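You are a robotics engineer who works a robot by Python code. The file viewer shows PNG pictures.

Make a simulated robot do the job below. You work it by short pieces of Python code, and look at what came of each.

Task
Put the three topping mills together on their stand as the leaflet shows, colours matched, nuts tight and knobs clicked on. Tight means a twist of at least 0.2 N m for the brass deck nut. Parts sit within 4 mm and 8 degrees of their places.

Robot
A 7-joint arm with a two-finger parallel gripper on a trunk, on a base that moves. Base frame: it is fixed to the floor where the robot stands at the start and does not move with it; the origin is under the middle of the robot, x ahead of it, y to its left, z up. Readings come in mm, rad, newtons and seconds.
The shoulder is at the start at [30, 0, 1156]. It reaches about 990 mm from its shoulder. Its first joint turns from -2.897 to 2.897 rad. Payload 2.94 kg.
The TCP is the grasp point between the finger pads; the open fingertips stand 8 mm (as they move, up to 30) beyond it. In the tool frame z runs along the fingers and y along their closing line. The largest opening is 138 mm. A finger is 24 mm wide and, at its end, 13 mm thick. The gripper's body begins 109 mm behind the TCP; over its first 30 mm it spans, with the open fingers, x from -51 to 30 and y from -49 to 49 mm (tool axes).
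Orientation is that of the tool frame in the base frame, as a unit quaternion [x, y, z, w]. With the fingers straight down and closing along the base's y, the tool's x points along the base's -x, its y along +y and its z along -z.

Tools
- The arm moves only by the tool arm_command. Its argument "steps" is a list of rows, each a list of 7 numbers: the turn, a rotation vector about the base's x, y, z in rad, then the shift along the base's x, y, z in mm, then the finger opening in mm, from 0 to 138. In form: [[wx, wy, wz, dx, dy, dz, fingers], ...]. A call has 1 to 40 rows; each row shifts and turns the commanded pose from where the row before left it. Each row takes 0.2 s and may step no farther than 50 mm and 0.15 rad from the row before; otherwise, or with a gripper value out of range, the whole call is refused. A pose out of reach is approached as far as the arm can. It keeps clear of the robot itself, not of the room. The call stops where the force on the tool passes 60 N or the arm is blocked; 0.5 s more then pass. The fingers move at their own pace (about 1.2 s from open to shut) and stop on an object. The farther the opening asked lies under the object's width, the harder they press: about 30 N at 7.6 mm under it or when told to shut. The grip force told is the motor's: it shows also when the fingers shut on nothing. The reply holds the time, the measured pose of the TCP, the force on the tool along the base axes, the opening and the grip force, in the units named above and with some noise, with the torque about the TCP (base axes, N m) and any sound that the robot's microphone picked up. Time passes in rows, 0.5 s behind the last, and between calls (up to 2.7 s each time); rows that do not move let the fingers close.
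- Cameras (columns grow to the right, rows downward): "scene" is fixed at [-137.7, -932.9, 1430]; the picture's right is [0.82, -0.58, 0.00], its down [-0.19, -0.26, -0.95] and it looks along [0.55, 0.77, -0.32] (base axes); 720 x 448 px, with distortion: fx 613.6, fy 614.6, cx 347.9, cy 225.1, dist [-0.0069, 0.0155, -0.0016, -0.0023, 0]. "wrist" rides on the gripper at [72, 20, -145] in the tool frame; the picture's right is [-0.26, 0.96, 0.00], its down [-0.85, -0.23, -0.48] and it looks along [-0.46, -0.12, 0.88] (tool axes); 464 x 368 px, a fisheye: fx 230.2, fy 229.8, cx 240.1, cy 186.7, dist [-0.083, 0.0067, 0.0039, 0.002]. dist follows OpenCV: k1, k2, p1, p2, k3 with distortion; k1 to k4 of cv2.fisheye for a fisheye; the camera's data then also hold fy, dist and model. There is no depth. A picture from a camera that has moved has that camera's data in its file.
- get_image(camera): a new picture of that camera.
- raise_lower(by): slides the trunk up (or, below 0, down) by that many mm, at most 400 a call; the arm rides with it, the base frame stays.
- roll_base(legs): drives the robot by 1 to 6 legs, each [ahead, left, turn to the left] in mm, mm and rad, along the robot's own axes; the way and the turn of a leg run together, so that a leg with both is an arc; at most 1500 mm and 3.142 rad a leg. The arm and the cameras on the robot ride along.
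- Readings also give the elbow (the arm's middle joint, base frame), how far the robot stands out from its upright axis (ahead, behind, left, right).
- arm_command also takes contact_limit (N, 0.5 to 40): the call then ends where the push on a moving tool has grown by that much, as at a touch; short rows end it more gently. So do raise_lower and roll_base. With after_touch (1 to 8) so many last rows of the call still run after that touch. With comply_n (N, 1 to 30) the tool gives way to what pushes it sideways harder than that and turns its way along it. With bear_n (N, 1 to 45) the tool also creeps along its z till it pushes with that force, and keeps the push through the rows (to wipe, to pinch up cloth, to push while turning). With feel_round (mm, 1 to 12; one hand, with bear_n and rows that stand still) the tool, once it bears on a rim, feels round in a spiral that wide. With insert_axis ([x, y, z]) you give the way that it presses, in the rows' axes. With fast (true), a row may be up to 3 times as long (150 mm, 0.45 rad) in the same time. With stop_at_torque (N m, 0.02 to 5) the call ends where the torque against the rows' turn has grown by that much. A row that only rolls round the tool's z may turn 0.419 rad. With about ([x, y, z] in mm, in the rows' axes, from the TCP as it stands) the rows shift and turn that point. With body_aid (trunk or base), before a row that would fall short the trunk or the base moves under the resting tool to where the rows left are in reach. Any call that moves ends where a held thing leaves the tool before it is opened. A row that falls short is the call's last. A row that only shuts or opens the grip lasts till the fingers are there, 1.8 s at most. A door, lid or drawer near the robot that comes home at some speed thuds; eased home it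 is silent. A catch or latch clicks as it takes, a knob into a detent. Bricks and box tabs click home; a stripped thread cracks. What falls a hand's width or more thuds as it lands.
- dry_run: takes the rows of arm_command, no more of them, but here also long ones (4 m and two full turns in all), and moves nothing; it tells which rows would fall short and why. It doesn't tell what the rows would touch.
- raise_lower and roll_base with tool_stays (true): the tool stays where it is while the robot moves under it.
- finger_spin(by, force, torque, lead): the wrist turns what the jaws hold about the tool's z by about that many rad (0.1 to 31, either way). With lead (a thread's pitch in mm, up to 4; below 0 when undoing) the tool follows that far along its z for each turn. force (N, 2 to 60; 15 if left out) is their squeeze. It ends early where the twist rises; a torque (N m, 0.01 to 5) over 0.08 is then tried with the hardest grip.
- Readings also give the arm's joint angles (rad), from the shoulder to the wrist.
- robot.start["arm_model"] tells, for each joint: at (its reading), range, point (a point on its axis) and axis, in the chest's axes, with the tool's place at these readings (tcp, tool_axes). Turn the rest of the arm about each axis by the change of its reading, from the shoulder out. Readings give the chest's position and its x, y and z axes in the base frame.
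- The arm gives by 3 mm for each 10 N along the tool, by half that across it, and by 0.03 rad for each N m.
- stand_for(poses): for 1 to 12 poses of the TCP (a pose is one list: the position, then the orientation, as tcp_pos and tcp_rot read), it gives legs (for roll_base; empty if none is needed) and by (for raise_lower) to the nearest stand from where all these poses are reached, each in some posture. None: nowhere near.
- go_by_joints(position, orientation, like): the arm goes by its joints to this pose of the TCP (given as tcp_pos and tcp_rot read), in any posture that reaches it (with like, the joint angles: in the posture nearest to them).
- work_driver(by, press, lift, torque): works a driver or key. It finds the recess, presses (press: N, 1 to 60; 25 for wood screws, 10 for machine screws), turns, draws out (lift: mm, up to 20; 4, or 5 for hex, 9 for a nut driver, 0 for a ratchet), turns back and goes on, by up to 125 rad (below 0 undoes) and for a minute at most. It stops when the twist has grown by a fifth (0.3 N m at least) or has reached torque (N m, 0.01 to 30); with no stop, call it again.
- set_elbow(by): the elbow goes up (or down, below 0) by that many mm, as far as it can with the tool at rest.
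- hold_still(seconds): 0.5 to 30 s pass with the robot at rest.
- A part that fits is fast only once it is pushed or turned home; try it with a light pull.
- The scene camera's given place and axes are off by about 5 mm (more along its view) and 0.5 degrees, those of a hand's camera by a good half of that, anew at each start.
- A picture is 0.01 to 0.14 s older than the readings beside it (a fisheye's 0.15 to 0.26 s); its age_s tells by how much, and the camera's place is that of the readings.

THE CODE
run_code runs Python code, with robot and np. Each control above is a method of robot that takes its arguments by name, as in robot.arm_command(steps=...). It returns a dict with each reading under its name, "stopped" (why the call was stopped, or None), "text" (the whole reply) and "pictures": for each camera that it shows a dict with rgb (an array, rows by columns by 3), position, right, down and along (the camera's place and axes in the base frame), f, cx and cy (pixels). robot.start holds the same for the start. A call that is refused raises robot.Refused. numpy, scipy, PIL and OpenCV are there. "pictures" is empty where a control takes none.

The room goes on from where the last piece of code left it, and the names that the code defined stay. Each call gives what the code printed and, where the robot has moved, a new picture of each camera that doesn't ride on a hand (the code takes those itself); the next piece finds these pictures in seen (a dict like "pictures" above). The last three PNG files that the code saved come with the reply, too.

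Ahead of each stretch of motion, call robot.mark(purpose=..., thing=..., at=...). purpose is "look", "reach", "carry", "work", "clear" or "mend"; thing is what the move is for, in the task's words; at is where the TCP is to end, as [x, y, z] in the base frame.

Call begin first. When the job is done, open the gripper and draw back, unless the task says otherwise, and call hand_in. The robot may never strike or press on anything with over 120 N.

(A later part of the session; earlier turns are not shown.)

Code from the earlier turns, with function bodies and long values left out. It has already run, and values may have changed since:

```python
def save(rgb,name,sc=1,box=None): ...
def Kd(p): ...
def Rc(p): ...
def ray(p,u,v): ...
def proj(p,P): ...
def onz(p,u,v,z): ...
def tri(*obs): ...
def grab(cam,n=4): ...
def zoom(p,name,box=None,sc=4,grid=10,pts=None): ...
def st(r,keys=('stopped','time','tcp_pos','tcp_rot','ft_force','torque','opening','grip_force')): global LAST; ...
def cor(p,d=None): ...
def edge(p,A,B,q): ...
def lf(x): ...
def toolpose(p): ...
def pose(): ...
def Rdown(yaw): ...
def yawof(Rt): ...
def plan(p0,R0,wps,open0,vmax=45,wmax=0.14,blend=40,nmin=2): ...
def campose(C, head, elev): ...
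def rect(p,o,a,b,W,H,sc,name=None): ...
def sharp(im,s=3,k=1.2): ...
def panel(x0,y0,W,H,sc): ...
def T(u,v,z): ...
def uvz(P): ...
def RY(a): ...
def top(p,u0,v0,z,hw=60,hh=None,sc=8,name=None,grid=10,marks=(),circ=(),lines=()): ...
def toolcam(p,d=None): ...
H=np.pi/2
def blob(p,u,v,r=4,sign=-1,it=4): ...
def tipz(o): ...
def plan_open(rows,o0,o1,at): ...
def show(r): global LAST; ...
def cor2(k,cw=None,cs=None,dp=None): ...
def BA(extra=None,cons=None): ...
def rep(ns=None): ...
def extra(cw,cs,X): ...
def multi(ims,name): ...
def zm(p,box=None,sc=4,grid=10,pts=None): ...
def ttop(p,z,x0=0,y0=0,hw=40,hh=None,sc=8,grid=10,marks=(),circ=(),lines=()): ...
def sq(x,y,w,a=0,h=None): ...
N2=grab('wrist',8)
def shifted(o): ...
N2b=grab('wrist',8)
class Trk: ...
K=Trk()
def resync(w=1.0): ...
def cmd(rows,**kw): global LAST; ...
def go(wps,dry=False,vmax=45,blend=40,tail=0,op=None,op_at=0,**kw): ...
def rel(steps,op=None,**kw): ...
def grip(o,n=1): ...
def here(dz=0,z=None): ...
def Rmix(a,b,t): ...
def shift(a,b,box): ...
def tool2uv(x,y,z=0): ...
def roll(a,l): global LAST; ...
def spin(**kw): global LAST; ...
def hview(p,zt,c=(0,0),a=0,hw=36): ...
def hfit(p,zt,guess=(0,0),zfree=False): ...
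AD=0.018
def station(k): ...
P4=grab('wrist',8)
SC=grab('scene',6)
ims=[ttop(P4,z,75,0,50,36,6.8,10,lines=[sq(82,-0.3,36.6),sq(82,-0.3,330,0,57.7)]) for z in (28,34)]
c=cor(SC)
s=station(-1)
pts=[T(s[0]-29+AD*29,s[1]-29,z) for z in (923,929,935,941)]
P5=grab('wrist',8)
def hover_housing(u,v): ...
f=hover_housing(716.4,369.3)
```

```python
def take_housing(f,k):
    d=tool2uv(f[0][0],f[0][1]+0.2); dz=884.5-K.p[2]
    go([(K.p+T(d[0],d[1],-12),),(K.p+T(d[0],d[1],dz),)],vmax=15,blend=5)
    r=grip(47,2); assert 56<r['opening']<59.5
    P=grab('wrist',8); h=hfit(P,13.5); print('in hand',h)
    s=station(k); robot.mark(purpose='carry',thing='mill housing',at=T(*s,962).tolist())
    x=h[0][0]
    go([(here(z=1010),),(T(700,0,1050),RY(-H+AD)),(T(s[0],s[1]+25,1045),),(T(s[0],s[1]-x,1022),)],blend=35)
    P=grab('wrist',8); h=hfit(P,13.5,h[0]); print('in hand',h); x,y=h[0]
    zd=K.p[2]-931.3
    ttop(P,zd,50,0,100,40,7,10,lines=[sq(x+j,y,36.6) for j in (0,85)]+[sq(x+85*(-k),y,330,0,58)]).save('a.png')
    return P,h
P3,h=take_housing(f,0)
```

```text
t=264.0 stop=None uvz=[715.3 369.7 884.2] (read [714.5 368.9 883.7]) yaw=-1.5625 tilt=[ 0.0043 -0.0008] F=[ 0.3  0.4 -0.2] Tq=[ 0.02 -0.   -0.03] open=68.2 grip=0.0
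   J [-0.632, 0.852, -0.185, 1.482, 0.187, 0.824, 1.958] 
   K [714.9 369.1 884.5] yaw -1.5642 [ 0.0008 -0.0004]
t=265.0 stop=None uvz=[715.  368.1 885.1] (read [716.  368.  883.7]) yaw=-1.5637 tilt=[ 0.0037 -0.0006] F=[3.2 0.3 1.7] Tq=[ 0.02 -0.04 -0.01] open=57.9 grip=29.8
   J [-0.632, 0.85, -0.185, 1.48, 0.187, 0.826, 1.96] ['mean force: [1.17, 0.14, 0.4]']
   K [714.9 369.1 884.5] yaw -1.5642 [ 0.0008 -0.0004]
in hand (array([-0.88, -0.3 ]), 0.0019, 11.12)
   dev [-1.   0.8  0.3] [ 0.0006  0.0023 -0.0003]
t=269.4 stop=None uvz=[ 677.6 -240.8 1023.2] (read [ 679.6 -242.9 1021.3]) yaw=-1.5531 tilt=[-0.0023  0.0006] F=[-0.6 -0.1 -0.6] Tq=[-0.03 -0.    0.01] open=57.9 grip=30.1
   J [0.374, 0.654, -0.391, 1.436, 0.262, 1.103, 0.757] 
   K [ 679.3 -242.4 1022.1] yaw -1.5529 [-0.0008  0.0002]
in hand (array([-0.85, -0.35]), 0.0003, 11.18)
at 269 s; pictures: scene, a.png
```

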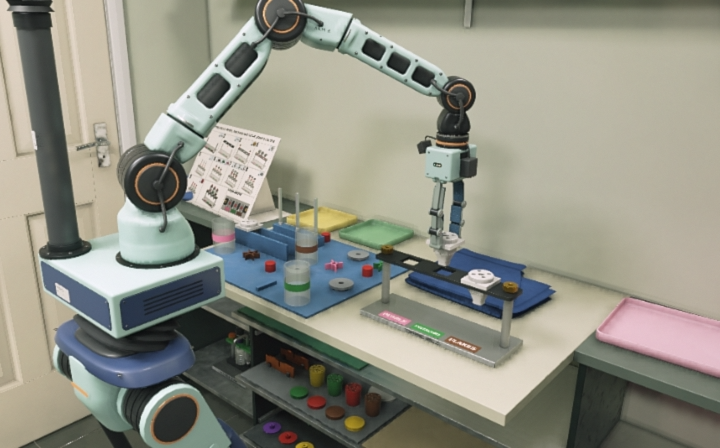

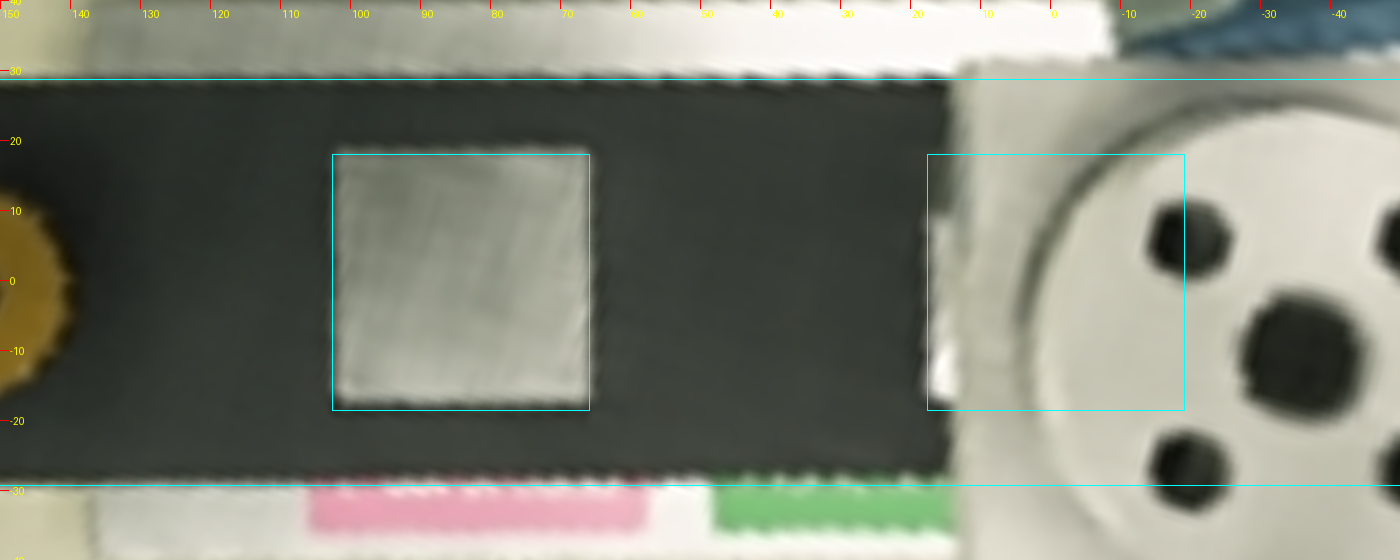

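```python
rel([(0.4,-0.2,-10)]+[(0,0,-10)]*4+[(0,0,-4)]*2+[(0,0,-2)]*4,contact_limit=6)
P4=grab('wrist',8); SC=grab('scene',6)
print(hfit(P4,13.5,h[0]))
zm(SC,(405,225,505,310),9,5).save('b.png')
```

```text
t=273.0 stop=stopped in row 11: the force on the tool changed by as much as was asked; the commanded pose now lies on the row's line, as far along as the tool got uvz=[ 680.  -242.   961.7] (read [ 680.4 -243.   961.3]) yaw=-1.5513 tilt=[-0.0025 -0.0031] F=[-2.3 -2.4  0.4] Tq=[-0.09  0.1   0.08] open=57.9 grip=29.6
   J [0.386, 0.737, -0.368, 1.478, 0.29, 0.981, 0.738] ["stopped in row 11: the force on the tool changed by as much as was asked; the commanded pose now lies on the row's line, as far along as the tool got"]
   K [ 680.2 -242.5  961.5] yaw -1.5513 [-0.0025 -0.0031]
(array([-0.86, -0.36]), -0.0002, 11.17)
at 273 s; pictures: scene, b.png
```

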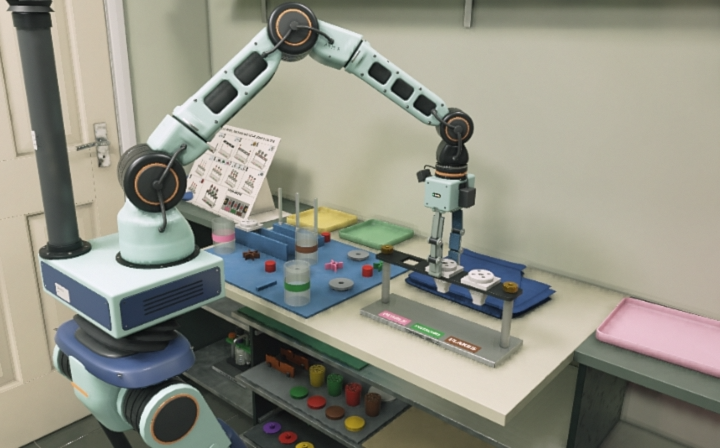

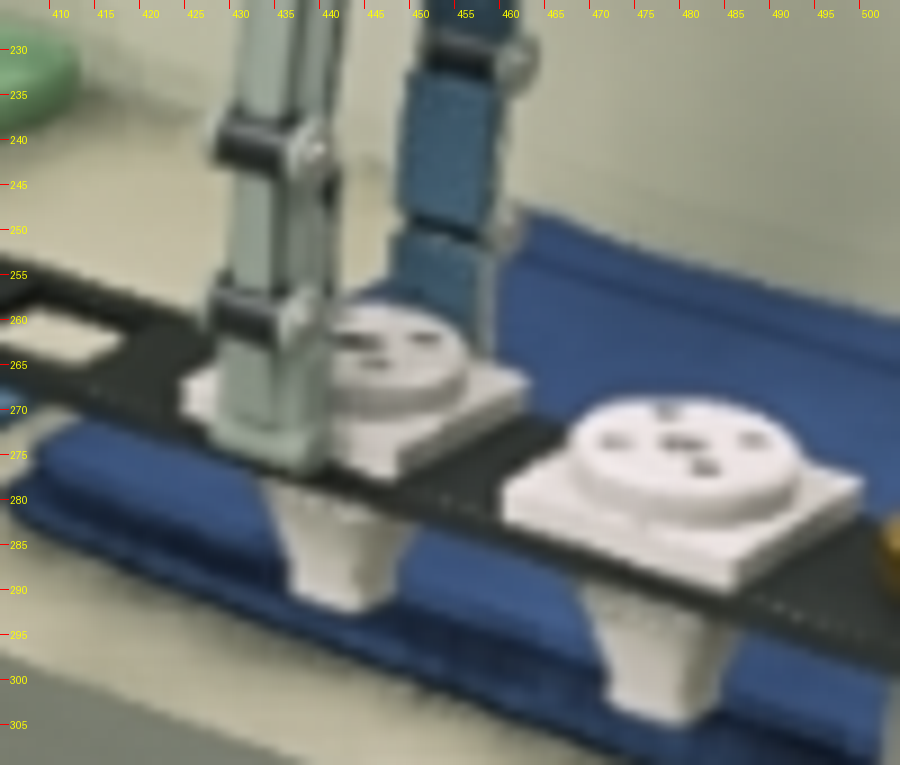

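```python
robot.mark(purpose='clear',thing='mill housing',at=here(z=1000).tolist())
grip(67)
f=hover_housing(716.5,444.8)
P=grab('wrist',6); top(P,650,440,895,55,60,7,'b.png',grid=10,circ=[(626.6,445,29)])
```

```text
t=273.7 stop=None uvz=[ 680.6 -241.3  961.9] (read [ 681.4 -241.9  962.5]) yaw=-1.5524 tilt=[-0.0033 -0.002 ] F=[0.5 0.5 0.6] Tq=[0.01 0.01 0.02] open=67.1 grip=0.1
   J [0.382, 0.735, -0.368, 1.482, 0.29, 0.979, 0.74] ['mean force: [-0.73, -0.99, 0.12]']
   K [ 680.2 -242.5  961.5] yaw -1.5513 [-0.0025 -0.0031]
   dev [ 1.1 -0.8 -1.9] [-0.0046 -0.0022  0.0052]
t=277.8 stop=None uvz=[717.6 444.2 916.5] (read [717.6 443.9 917.8]) yaw=-1.5606 tilt=[ 0.0022 -0.0046] F=[0.3 0.3 0. ] Tq=[ 0.02 -0.02  0.01] open=67.1 grip=0.0
   J [-0.754, 0.915, -0.243, 1.253, 0.222, 1.0, 2.059] 
   K [717.  444.4 918.1] yaw -1.5632 [ 0.0011 -0.0023]
(array([ 0.8 , -1.76]), 0.0031, 11.08)
at 278 s; pictures: scene, a.png, b.png
```

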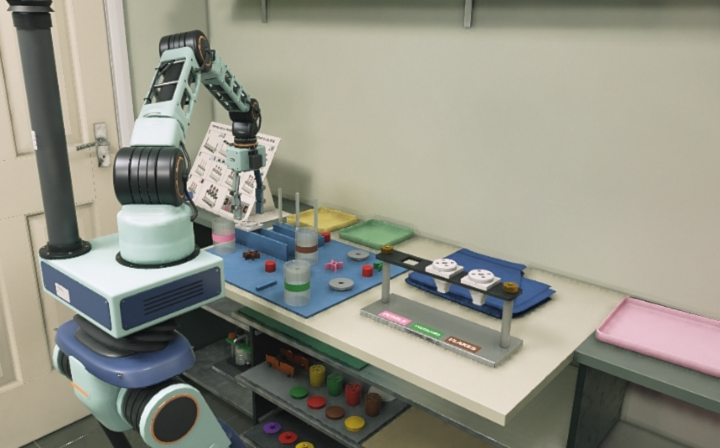

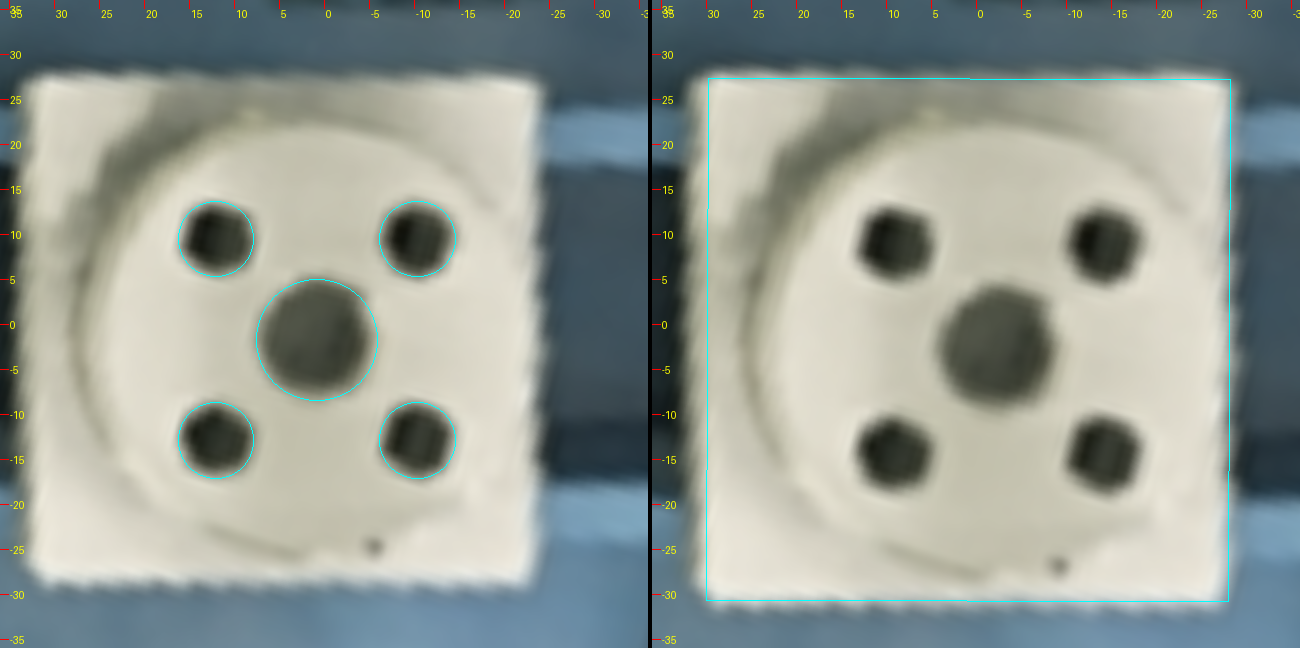

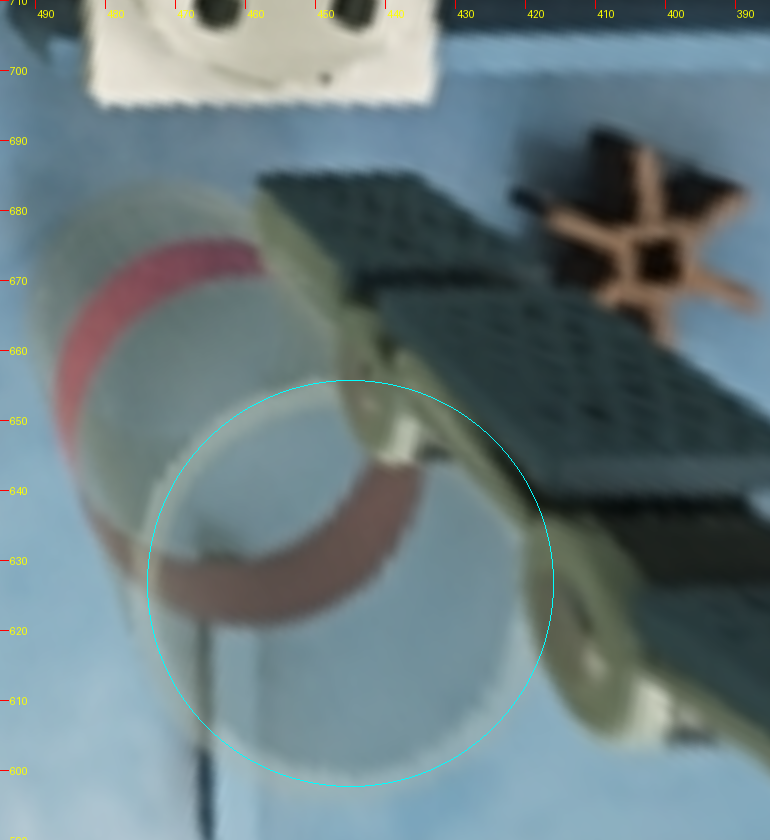

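```python
P3,h=take_housing(f,1)
x,y=h[0]
ttop(P3,K.p[2]-945.5,50,0,50,36,9,10,circ=[(x+65,y,14),(x+65,y,4.5)]).save('b.png')
```

```text
t=279.0 stop=None uvz=[716.1 446.1 884.8] (read [718.  445.3 884.3]) yaw=-1.5613 tilt=[ 0.0021 -0.0008] F=[-0.7  0.1  0.9] Tq=[-0.01  0.02  0.  ] open=67.1 grip=0.1
   J [-0.752, 0.96, -0.234, 1.264, 0.232, 0.941, 2.054] 
   K [715.5 445.2 884.5] yaw -1.5632 [ 0.0011 -0.0023]
t=280.0 stop=None uvz=[715.9 446.4 884.9] (read [717.6 445.6 884.4]) yaw=-1.5611 tilt=[0.0027 0.0001] F=[0.9 0.5 0.7] Tq=[ 0.   -0.03  0.01] open=58.2 grip=29.7
   J [-0.752, 0.96, -0.232, 1.265, 0.234, 0.939, 2.054] ['mean force: [-0.32, 0.23, 0.17]']
   K [715.5 445.2 884.5] yaw -1.5632 [ 0.0011 -0.0023]
in hand (array([-2.76, -0.25]), -0.0035, 11.16)
   dev [ 0.3  1.3 -1.4] [ 0.0044 -0.0028  0.0021]
t=284.3 stop=None uvz=[ 677.4 -154.  1020.3] (read [ 679.4 -155.1 1020.8]) yaw=-1.5507 tilt=[0.0028 0.0044] F=[-0.6 -0.3  0.2] Tq=[-0.05  0.   -0.02] open=58.2 grip=29.7
   J [0.18, 0.543, -0.433, 1.637, 0.264, 1.018, 0.867] 
   K [ 678.2 -155.4 1021.5] yaw -1.5521 [0.0009 0.0015]
in hand (array([-2.77, -0.26]), -0.0061, 11.21)
at 284 s; pictures: scene, a.png, b.png
```

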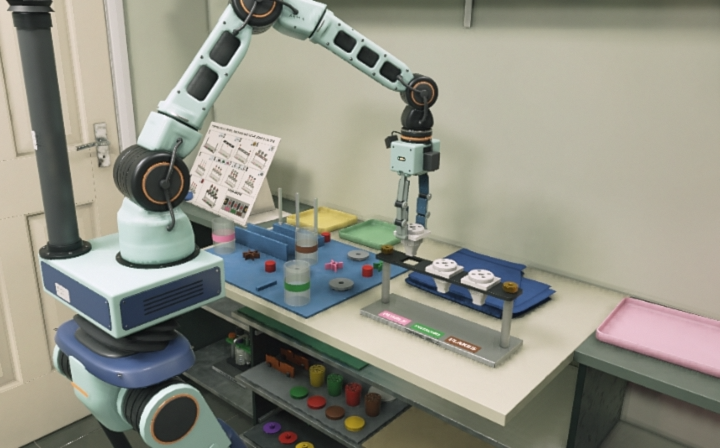

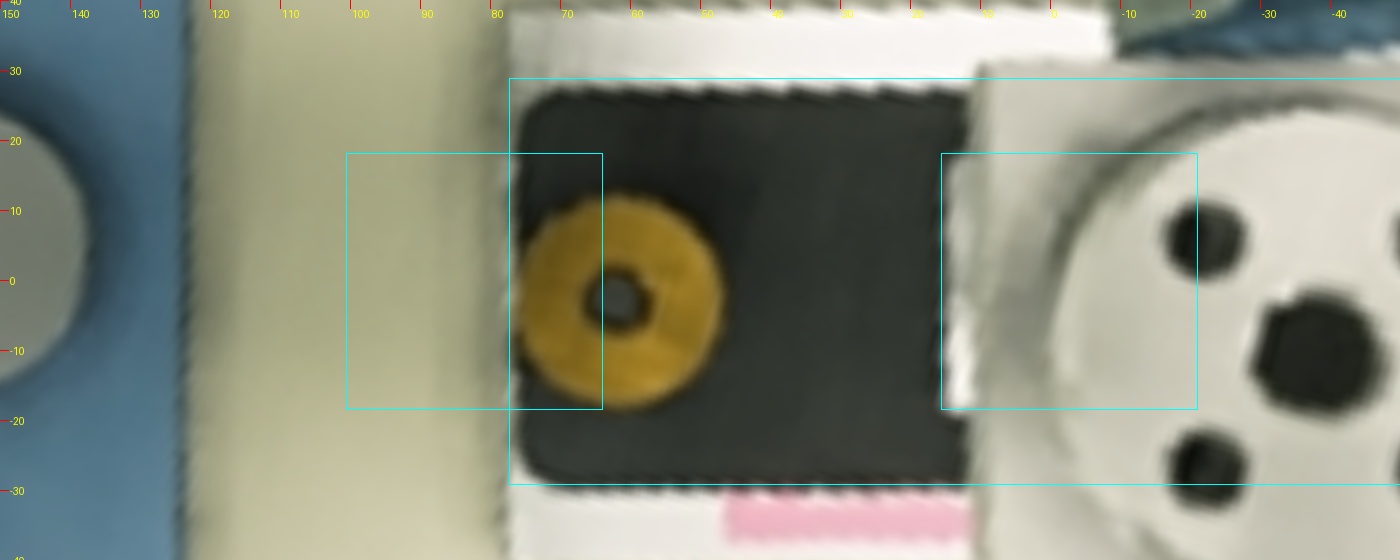

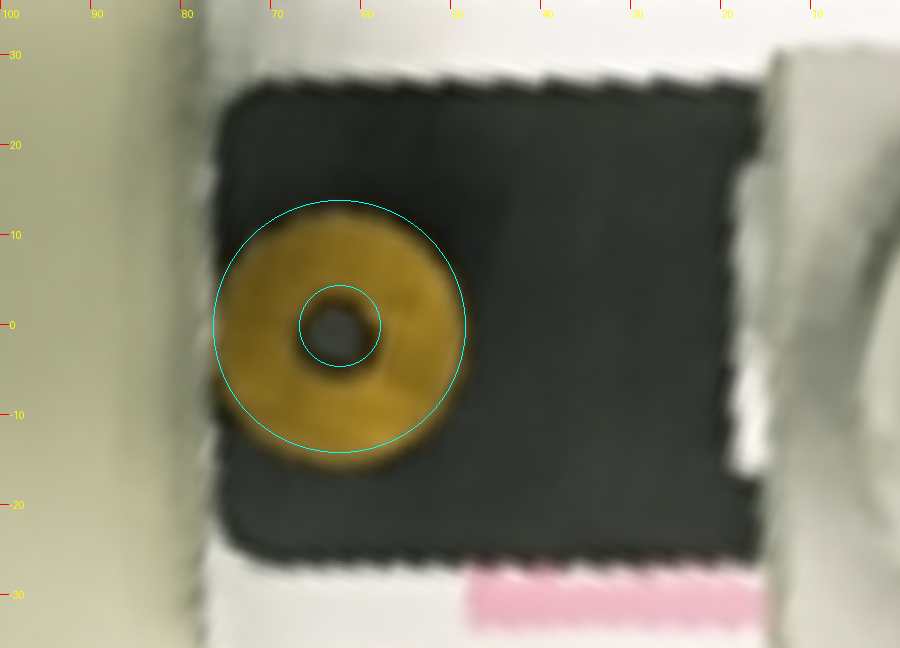

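```python
rel([(-1.0,0.1,-10)]+[(0,0,-10)]*4+[(0,0,-4)]*2+[(0,0,-2)]*4,contact_limit=6)
P4=grab('wrist',8); SC=grab('scene',6)
print(hfit(P4,13.5,h[0]))
zm(SC,(375,215,505,310),8,5).save('b.png')
# shafts, from the earlier close views
multi([top(N2b,835.5,445,947.5,12,12,25,grid=2,lines=[sq(835.5,445,8)]),top(N2,835.5,445,947.5,12,12,25,grid=2,lines=[sq(835.5,445,8)])],'a.png')
multi([top(N2,836.7,370.3,947.5,12,12,25,grid=2,lines=[sq(836.7,370.3,8)]),top(N2,837.4,294.2,947.5,12,12,25,grid=2,lines=[sq(837.4,294.2,8)])],'c.png')
```

```text
t=288.0 stop=stopped in row 11: the force on the tool changed by as much as was asked; the commanded pose now lies on the row's line, as far along as the tool got uvz=[ 677.1 -156.   961.7] (read [ 676.2 -157.6  962.1]) yaw=-1.5495 tilt=[0.0038 0.0035] F=[ 0.   0.2 -0.1] Tq=[-0.02  0.    0.03] open=58.2 grip=29.4
   J [0.201, 0.623, -0.403, 1.695, 0.305, 0.881, 0.833] ["stopped in row 11: the force on the tool changed by as much as was asked; the commanded pose now lies on the row's line, as far along as the tool got"]
   K [ 676.6 -156.8  961.9] yaw -1.5495 [0.0038 0.0035]
(array([-2.77, -0.27]), -0.0057, 11.2)
at 288 s; pictures: scene, b.png, a.png, c.png
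```

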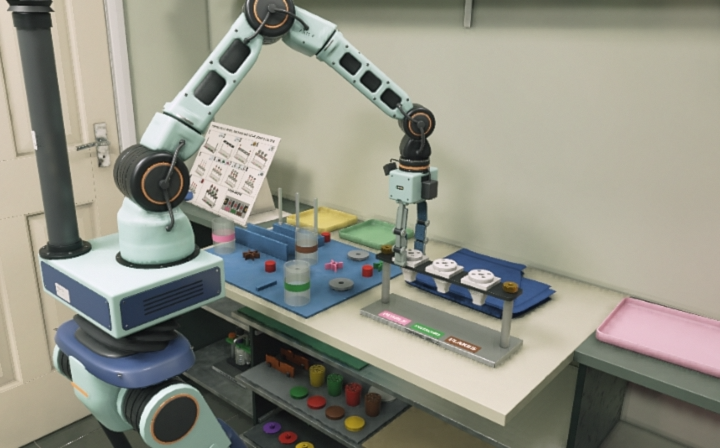

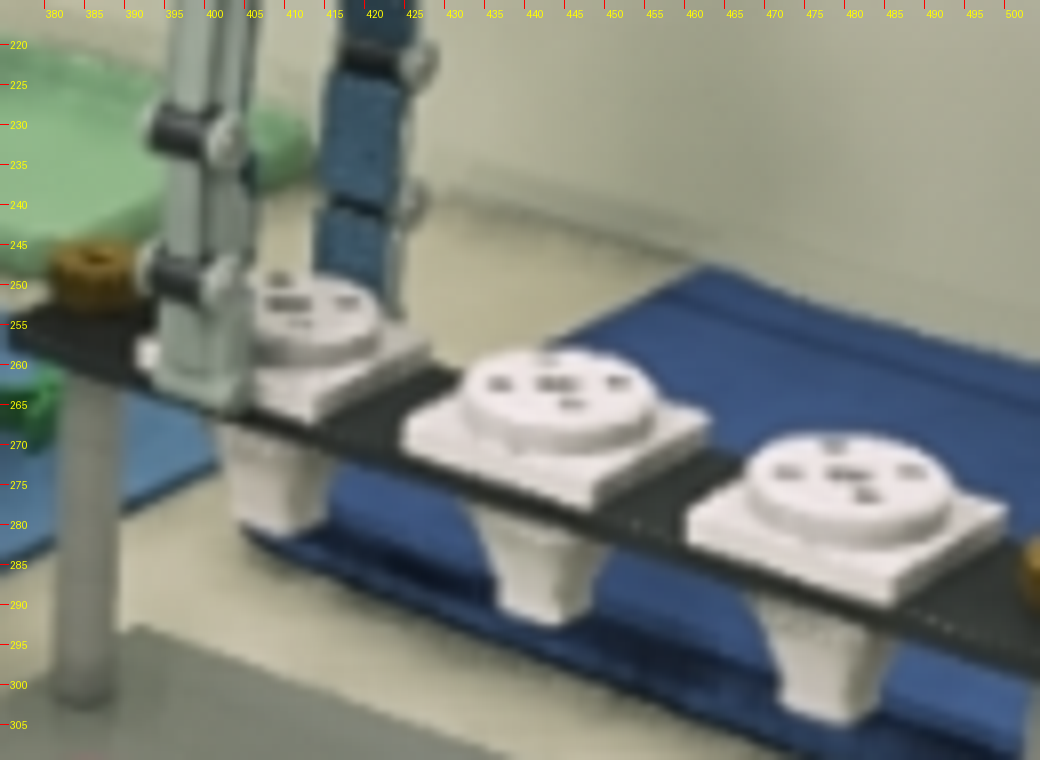

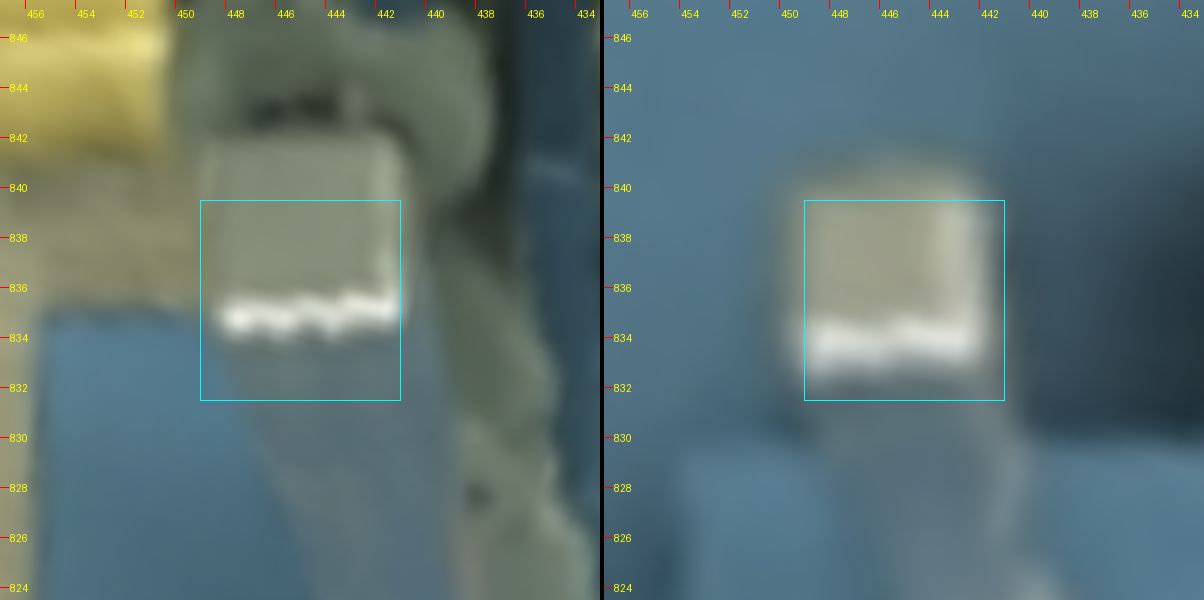

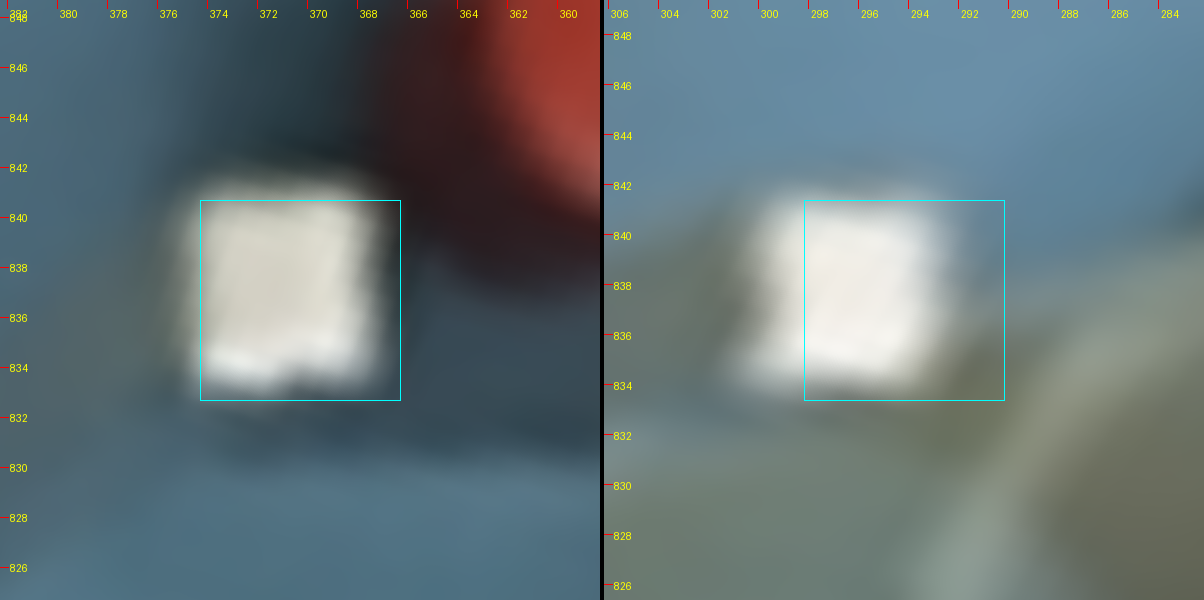

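```python
robot.mark(purpose='clear',thing='mill housing',at=here(z=1005).tolist())
grip(68)
go([(here(z=1005),),(T(730,20,1020),RY(-H))],op=26,op_at=4)
robot.mark(purpose='reach',thing='shaft',at=T(837,295,925).tolist())
roll(0,48)
go([(T(830,280,1010),RY(-H)),(T(837,295,988),)],blend=15)
P1=grab('wrist',8)
def shview(P,zt,c=(0,0),c2=None):
    c2=c if c2 is None else c2
    multi([ttop(P,zt,0,0,16,16,20,2,lines=[sq(c[0],c[1],8)]),ttop(P,zt+108,0,0,20,20,16,2,circ=[(c2[0],c2[1],6)])],'a.png')
shview(P1,K.p[2]-946.5); zm(P1,(150,60,330,240),5).save('b.png')
```

```text
t=288.5 stop=None uvz=[ 675.6 -156.3  961.3] (read [ 676.3 -156.5  961.1]) yaw=-1.5507 tilt=[-0.0016  0.0078] F=[ 0.4 -0.7  0. ] Tq=[ 0.01 -0.    0.02] open=68.4 grip=0.1
   J [0.204, 0.627, -0.401, 1.689, 0.305, 0.892, 0.833] ['mean force: [0.15, -0.23, 0.43]']
   K [ 676.6 -156.8  961.9] yaw -1.5495 [0.0038 0.0035]
   dev [-0.1  1.8 -1.5] [-0.0065  0.0051  0.001 ]
t=290.3 stop=None uvz=[ 729.6   22.2 1018.2] (read [ 730.2   21.3 1018.9]) yaw=-1.5698 tilt=[-0.0051 -0.0065] F=[0.8 0.  0.5] Tq=[-0.03 -0.01 -0.03] open=25.5 grip=0.1
   J [-0.166, 0.538, -0.401, 1.646, 0.229, 1.011, 1.276] 
   K [ 729.9   20.9 1019.3] yaw -1.5703 [-0.0026 -0.0032]
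t=291.6 stop=None uvz=[ 729.5   70.7 1018. ] (read [ 730.1   70.2 1018.7]) yaw=-1.5765 tilt=[-0.0029 -0.001 ] F=[-0.2  0.   0.5] Tq=[-0.03 -0.    0.  ] open=25.5 grip=0.1
   J [-0.161, 0.536, -0.4, 1.646, 0.234, 1.011, 1.276] 
   base [190. 133.   0.] 0.221
   dev [-0.3 -0.4 -0.7] [0.0003 0.0033 0.0017]
t=293.7 stop=None uvz=[836.5 294.9 988.5] (read [836.9 294.4 986.1]) yaw=-1.5691 tilt=[-0.0033  0.0003] F=[-0.  -0.5 -0.2] Tq=[0.05 0.02 0.03] open=25.5 grip=0.0
   J [-0.401, 0.911, -0.323, 1.056, 0.271, 1.216, 1.684] 
   K [836.9 294.8 987.7] yaw -1.57 [-0.0017  0.0002]
at 294 s; pictures: scene, a.png, b.png
```

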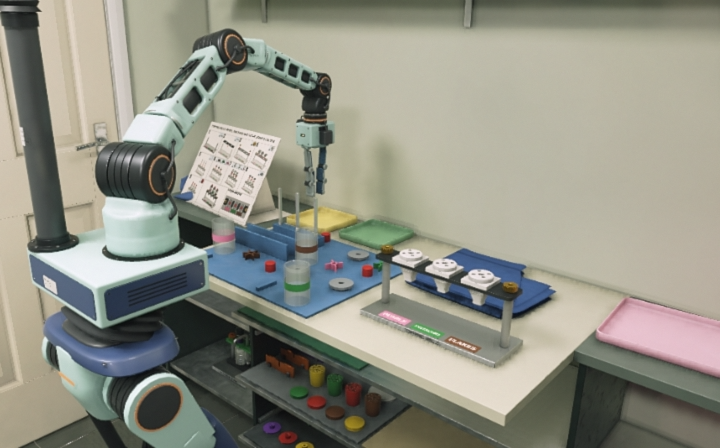

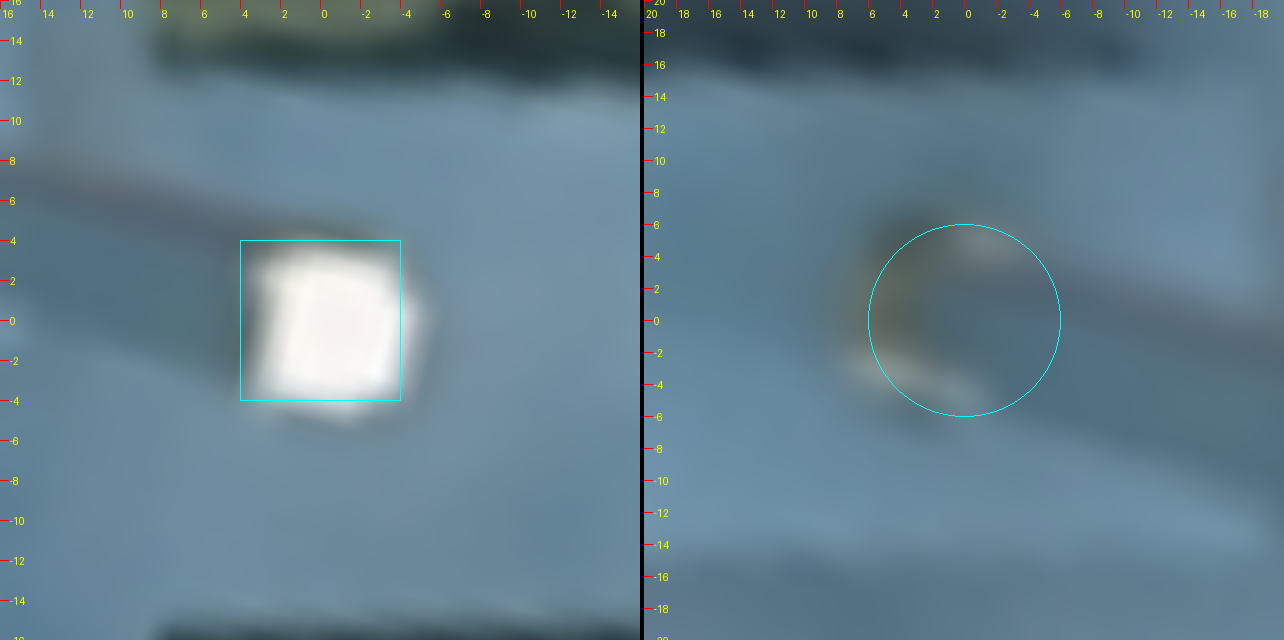

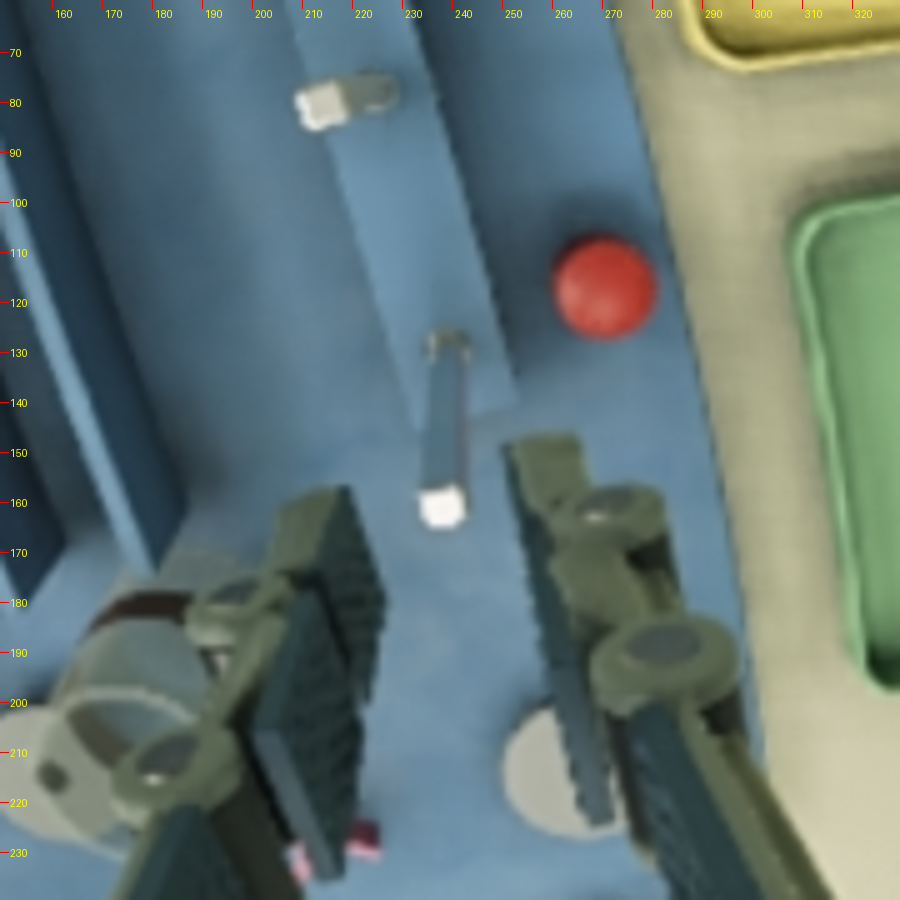

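```python
go([(K.p+T(-0.2,-0.2,925-K.p[2]),)],vmax=25)
grip(0,2)
P2=grab('wrist',8); SC=grab('scene',6)
multi([ttop(P2,K.p[2]-946.5,0,0,16,16,20,2,lines=[sq(0,0,8)]),ttop(P2,K.p[2]-838.5,0,0,20,20,16,2,circ=[(0,0,6)])],'a.png')
multi([zm(P2,(170,100,310,240),5),zm(SC,(290,160,340,250),8)],'b.png')
```

```text
dev [0.1 0.1 0.6] [0.0034 0.0009 0.0027]
t=295.2 stop=None uvz=[836.2 295.4 925.8] (read [837.3 293.9 925.5]) yaw=-1.5673 tilt=[-0.0026  0.0036] F=[-0.4 -0.1  1.5] Tq=[-0.03  0.02 -0.01] open=25.5 grip=0.0
   J [-0.398, 0.983, -0.307, 1.105, 0.288, 1.096, 1.67] 
   K [836.7 294.6 925.2] yaw -1.5691 [-0.002   0.0013]
t=296.1 stop=None uvz=[836.3 295.4 925.7] (read [837.3 293.9 925.3]) yaw=-1.5674 tilt=[-0.0027  0.0035] F=[-0.8  0.4 -0.6] Tq=[-0.   -0.02 -0.02] open=7.9 grip=29.4
   J [-0.398, 0.983, -0.307, 1.105, 0.288, 1.096, 1.67] ['mean force: [-0.27, 0.13, 0.16]']
   K [836.7 294.6 925.2] yaw -1.5691 [-0.002   0.0013]
at 296 s; pictures: scene, a.png, b.png
```

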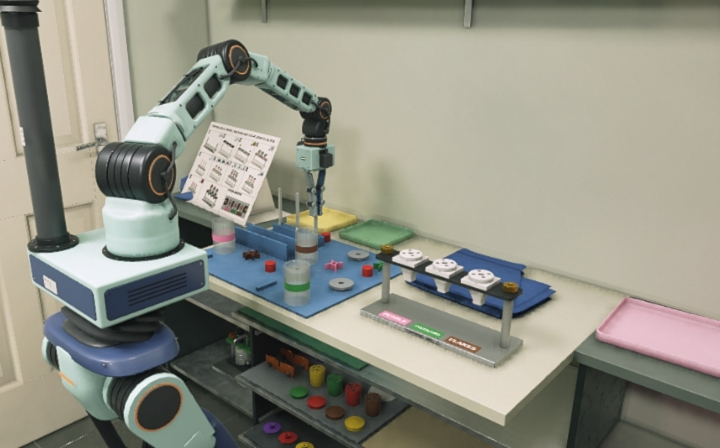

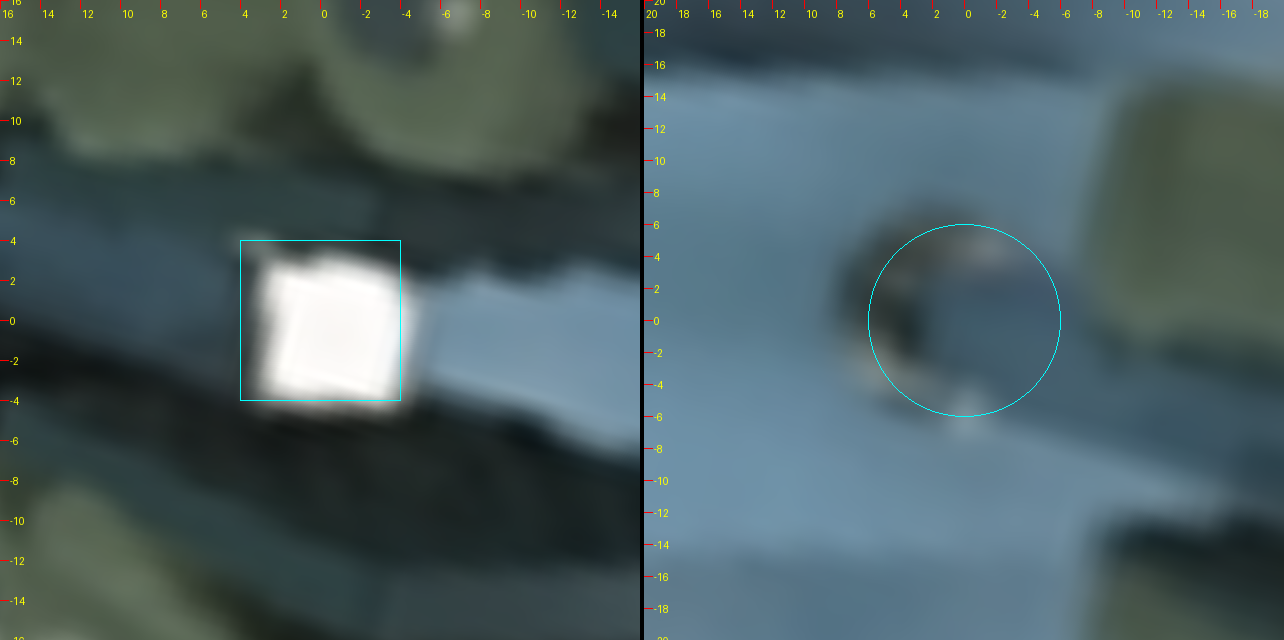

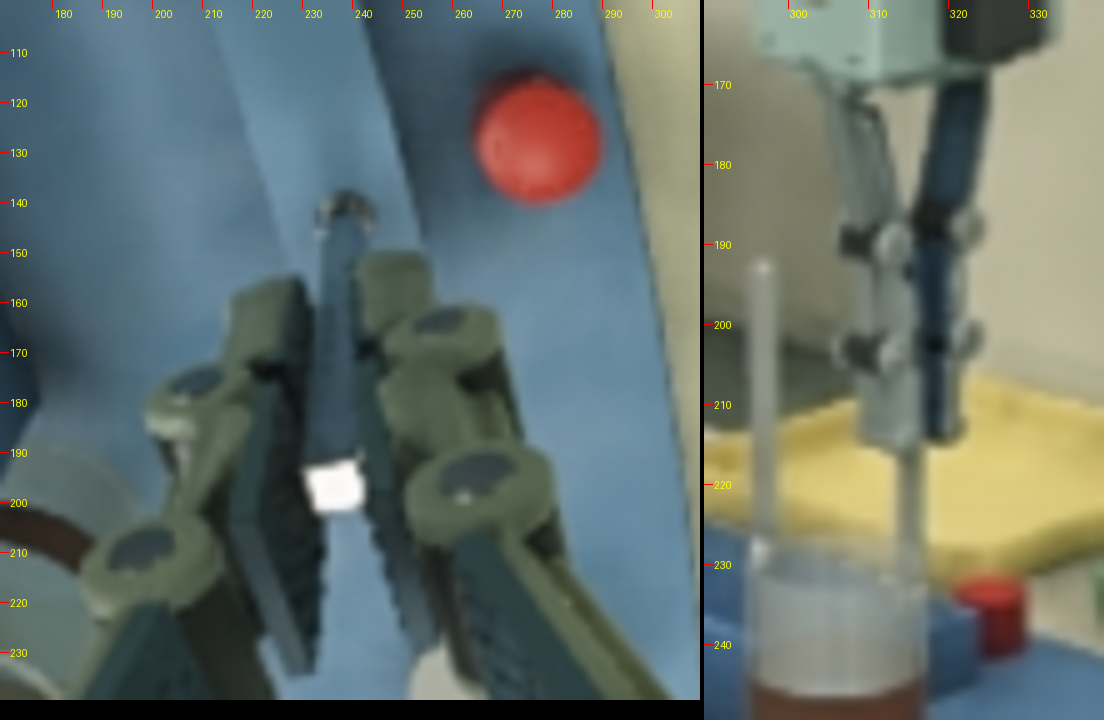

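```python
def carry_shaft(k):
    s=station(k); robot.mark(purpose='carry',thing='shaft',at=T(*s,1034).tolist())
    u0,v0,_=uvz(K.p)
    go([(here(z=1030),),(T(745,60,1100),RY(-H+AD)),(T(s[0]+3,s[1]+25,1100),),(T(s[0],s[1],1084),)],blend=35)
    P=grab('wrist',8); SC=grab('scene',8); zt=K.p[2]-948.5
    multi([ttop(P,zt,0,0,26,26,14,2,circ=[(i*11.2,j*11.2,4.2) for i in(-1,1) for j in(-1,1)]+[(0,0,6.5)]),ttop(P,120,0,0,18,18,18,2,circ=[(0,0,6)])],'a.png')
    c=cor(SC); q=proj(c,T(*s,970))[0]
    zm(SC,(q[0]-22,q[1]-45,q[0]+22,q[1]+22),14,2,pts=proj(c,[T(*s,z) for z in (948.5,964,1000,1040)])).save('b.png')
    return P,SC
P3,SC=carry_shaft(-1)
```

```text
dev [ 1.   1.5 -0.6] [-0.0014 -0.0032 -0.0046]
t=300.4 stop=None uvz=[ 681.9 -326.6 1083.4] (read [ 682.2 -327.7 1083.4]) yaw=-1.5574 tilt=[ 0.0031 -0.0014] F=[ 0.2  0.8 -0.5] Tq=[ 0.02  0.04 -0.01] open=7.9 grip=29.6
   J [0.635, 0.915, -0.419, 0.784, 0.33, 1.489, 0.644] 
   K [ 681.4 -328.2 1083.9] yaw -1.554 [ 0.0008 -0.0003]
at 300 s; pictures: scene, a.png, b.png
```

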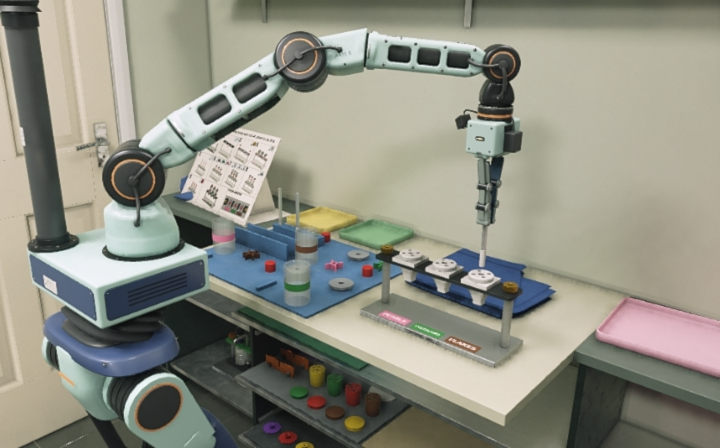

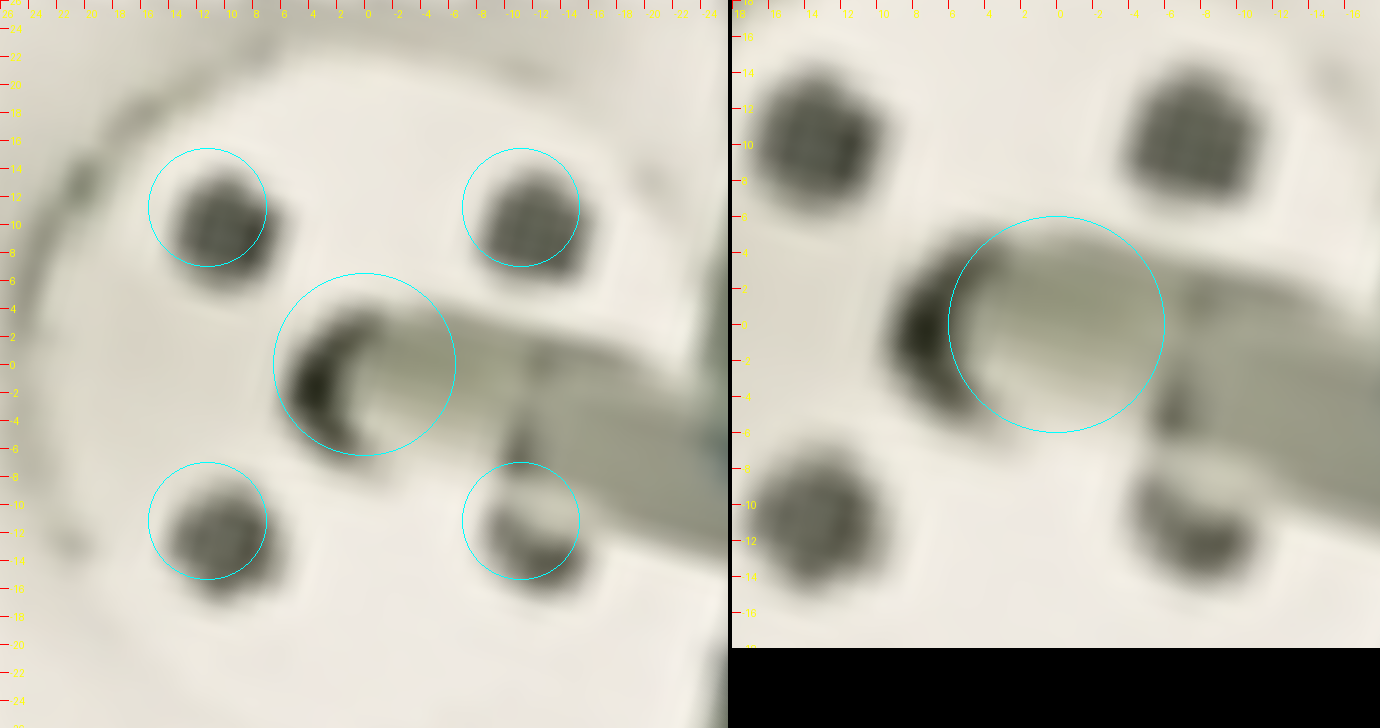

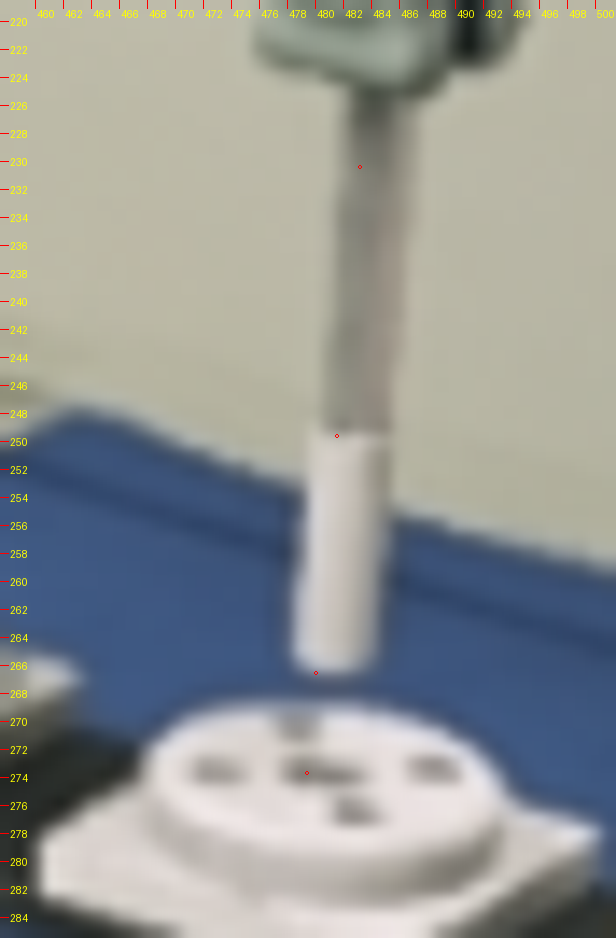

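```python
rel([(-1.2,-1.0,-6),(0,0,-6),(0,0,-3),(0,0,-3),(0,0,-3)]+[(0,0,-5)]*6+[(0,0,-2)]*4,contact_limit=5)
SC=grab('scene',6); zm(SC,(455,205,505,300),9,5).save('b.png')
```

```text
t=303.9 stop=stopped in row 15: the force on the tool changed by as much as was asked; the commanded pose now lies on the row's line, as far along as the tool got uvz=[ 681.3 -327.7 1031.7] (read [ 681.7 -330.3 1032.6]) yaw=-1.5576 tilt=[ 0.0021 -0.0026] F=[0.2 0.3 1. ] Tq=[-0.01  0.   -0.01] open=7.9 grip=30.0
   J [0.623, 0.932, -0.41, 0.902, 0.333, 1.356, 0.625] ["stopped in row 15: the force on the tool changed by as much as was asked; the commanded pose now lies on the row's line, as far along as the tool got"]
   K [ 681.5 -329.  1032.2] yaw -1.5576 [ 0.0021 -0.0026]
at 304 s; pictures: scene, b.png
```

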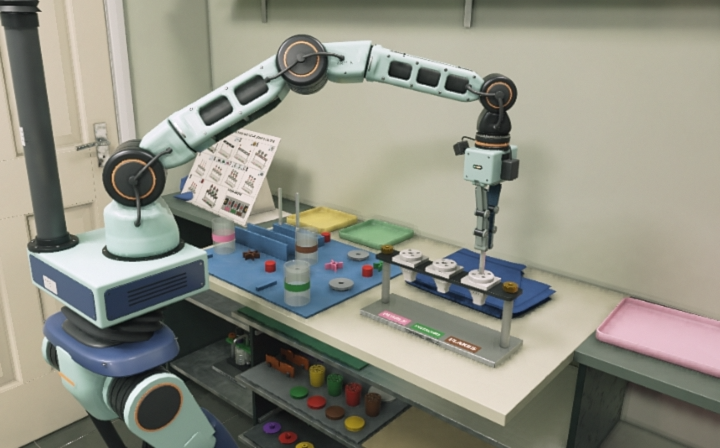

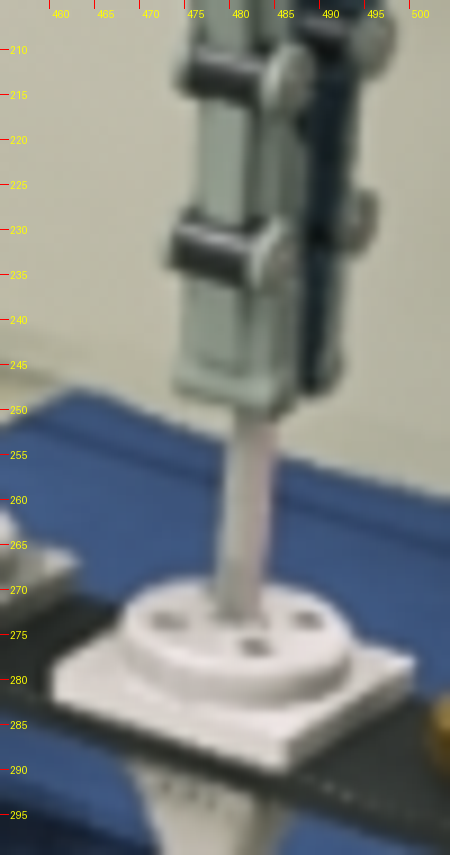

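```python
def hover_shaft(u,v):
    robot.mark(purpose='clear',thing='shaft',at=here(z=1100).tolist())
    grip(26)
    robot.mark(purpose='reach',thing='shaft',at=T(u,v,925).tolist())
    go([(here(z=1112),),(T(760,60,1085),RY(-H)),(T(u-6,v-20,1012),),(T(u,v,988),)],blend=22)
    P=grab('wrist',8); shview(P,K.p[2]-946.5); return P
P1=hover_shaft(836.8,370)
SC=grab('scene',6); zm(SC,(455,205,505,300),9,5).save('b.png')
```

```text
t=304.4 stop=None uvz=[ 681.2 -329.1 1031.8] (read [ 681.3 -329.6 1031. ]) yaw=-1.5594 tilt=[ 0.0026 -0.0029] F=[ 0.7  0.3 -0.5] Tq=[ 0.   -0.04 -0.03] open=25.9 grip=0.1
   J [0.625, 0.937, -0.41, 0.894, 0.333, 1.36, 0.625] ['mean force: [-0.01, -0.18, 0.25]']
   K [ 681.5 -329.  1032.2] yaw -1.5576 [ 0.0021 -0.0026]
   dev [ 0.2  2.4 -0.3] [0.0009 0.0017 0.0014]
t=308.9 stop=None uvz=[836.6 372.8 987.5] (read [837.3 372.  987.9]) yaw=-1.5694 tilt=[-0.0017  0.0009] F=[-0.2  0.5 -0.7] Tq=[-0.01 -0.04  0.02] open=25.9 grip=0.1
   J [-0.475, 0.988, -0.283, 0.895, 0.246, 1.288, 1.831] 
   K [836.9 371.2 987.8] yaw -1.5701 [-0.0009  0.0004]
at 309 s; pictures: scene, a.png, b.png
```

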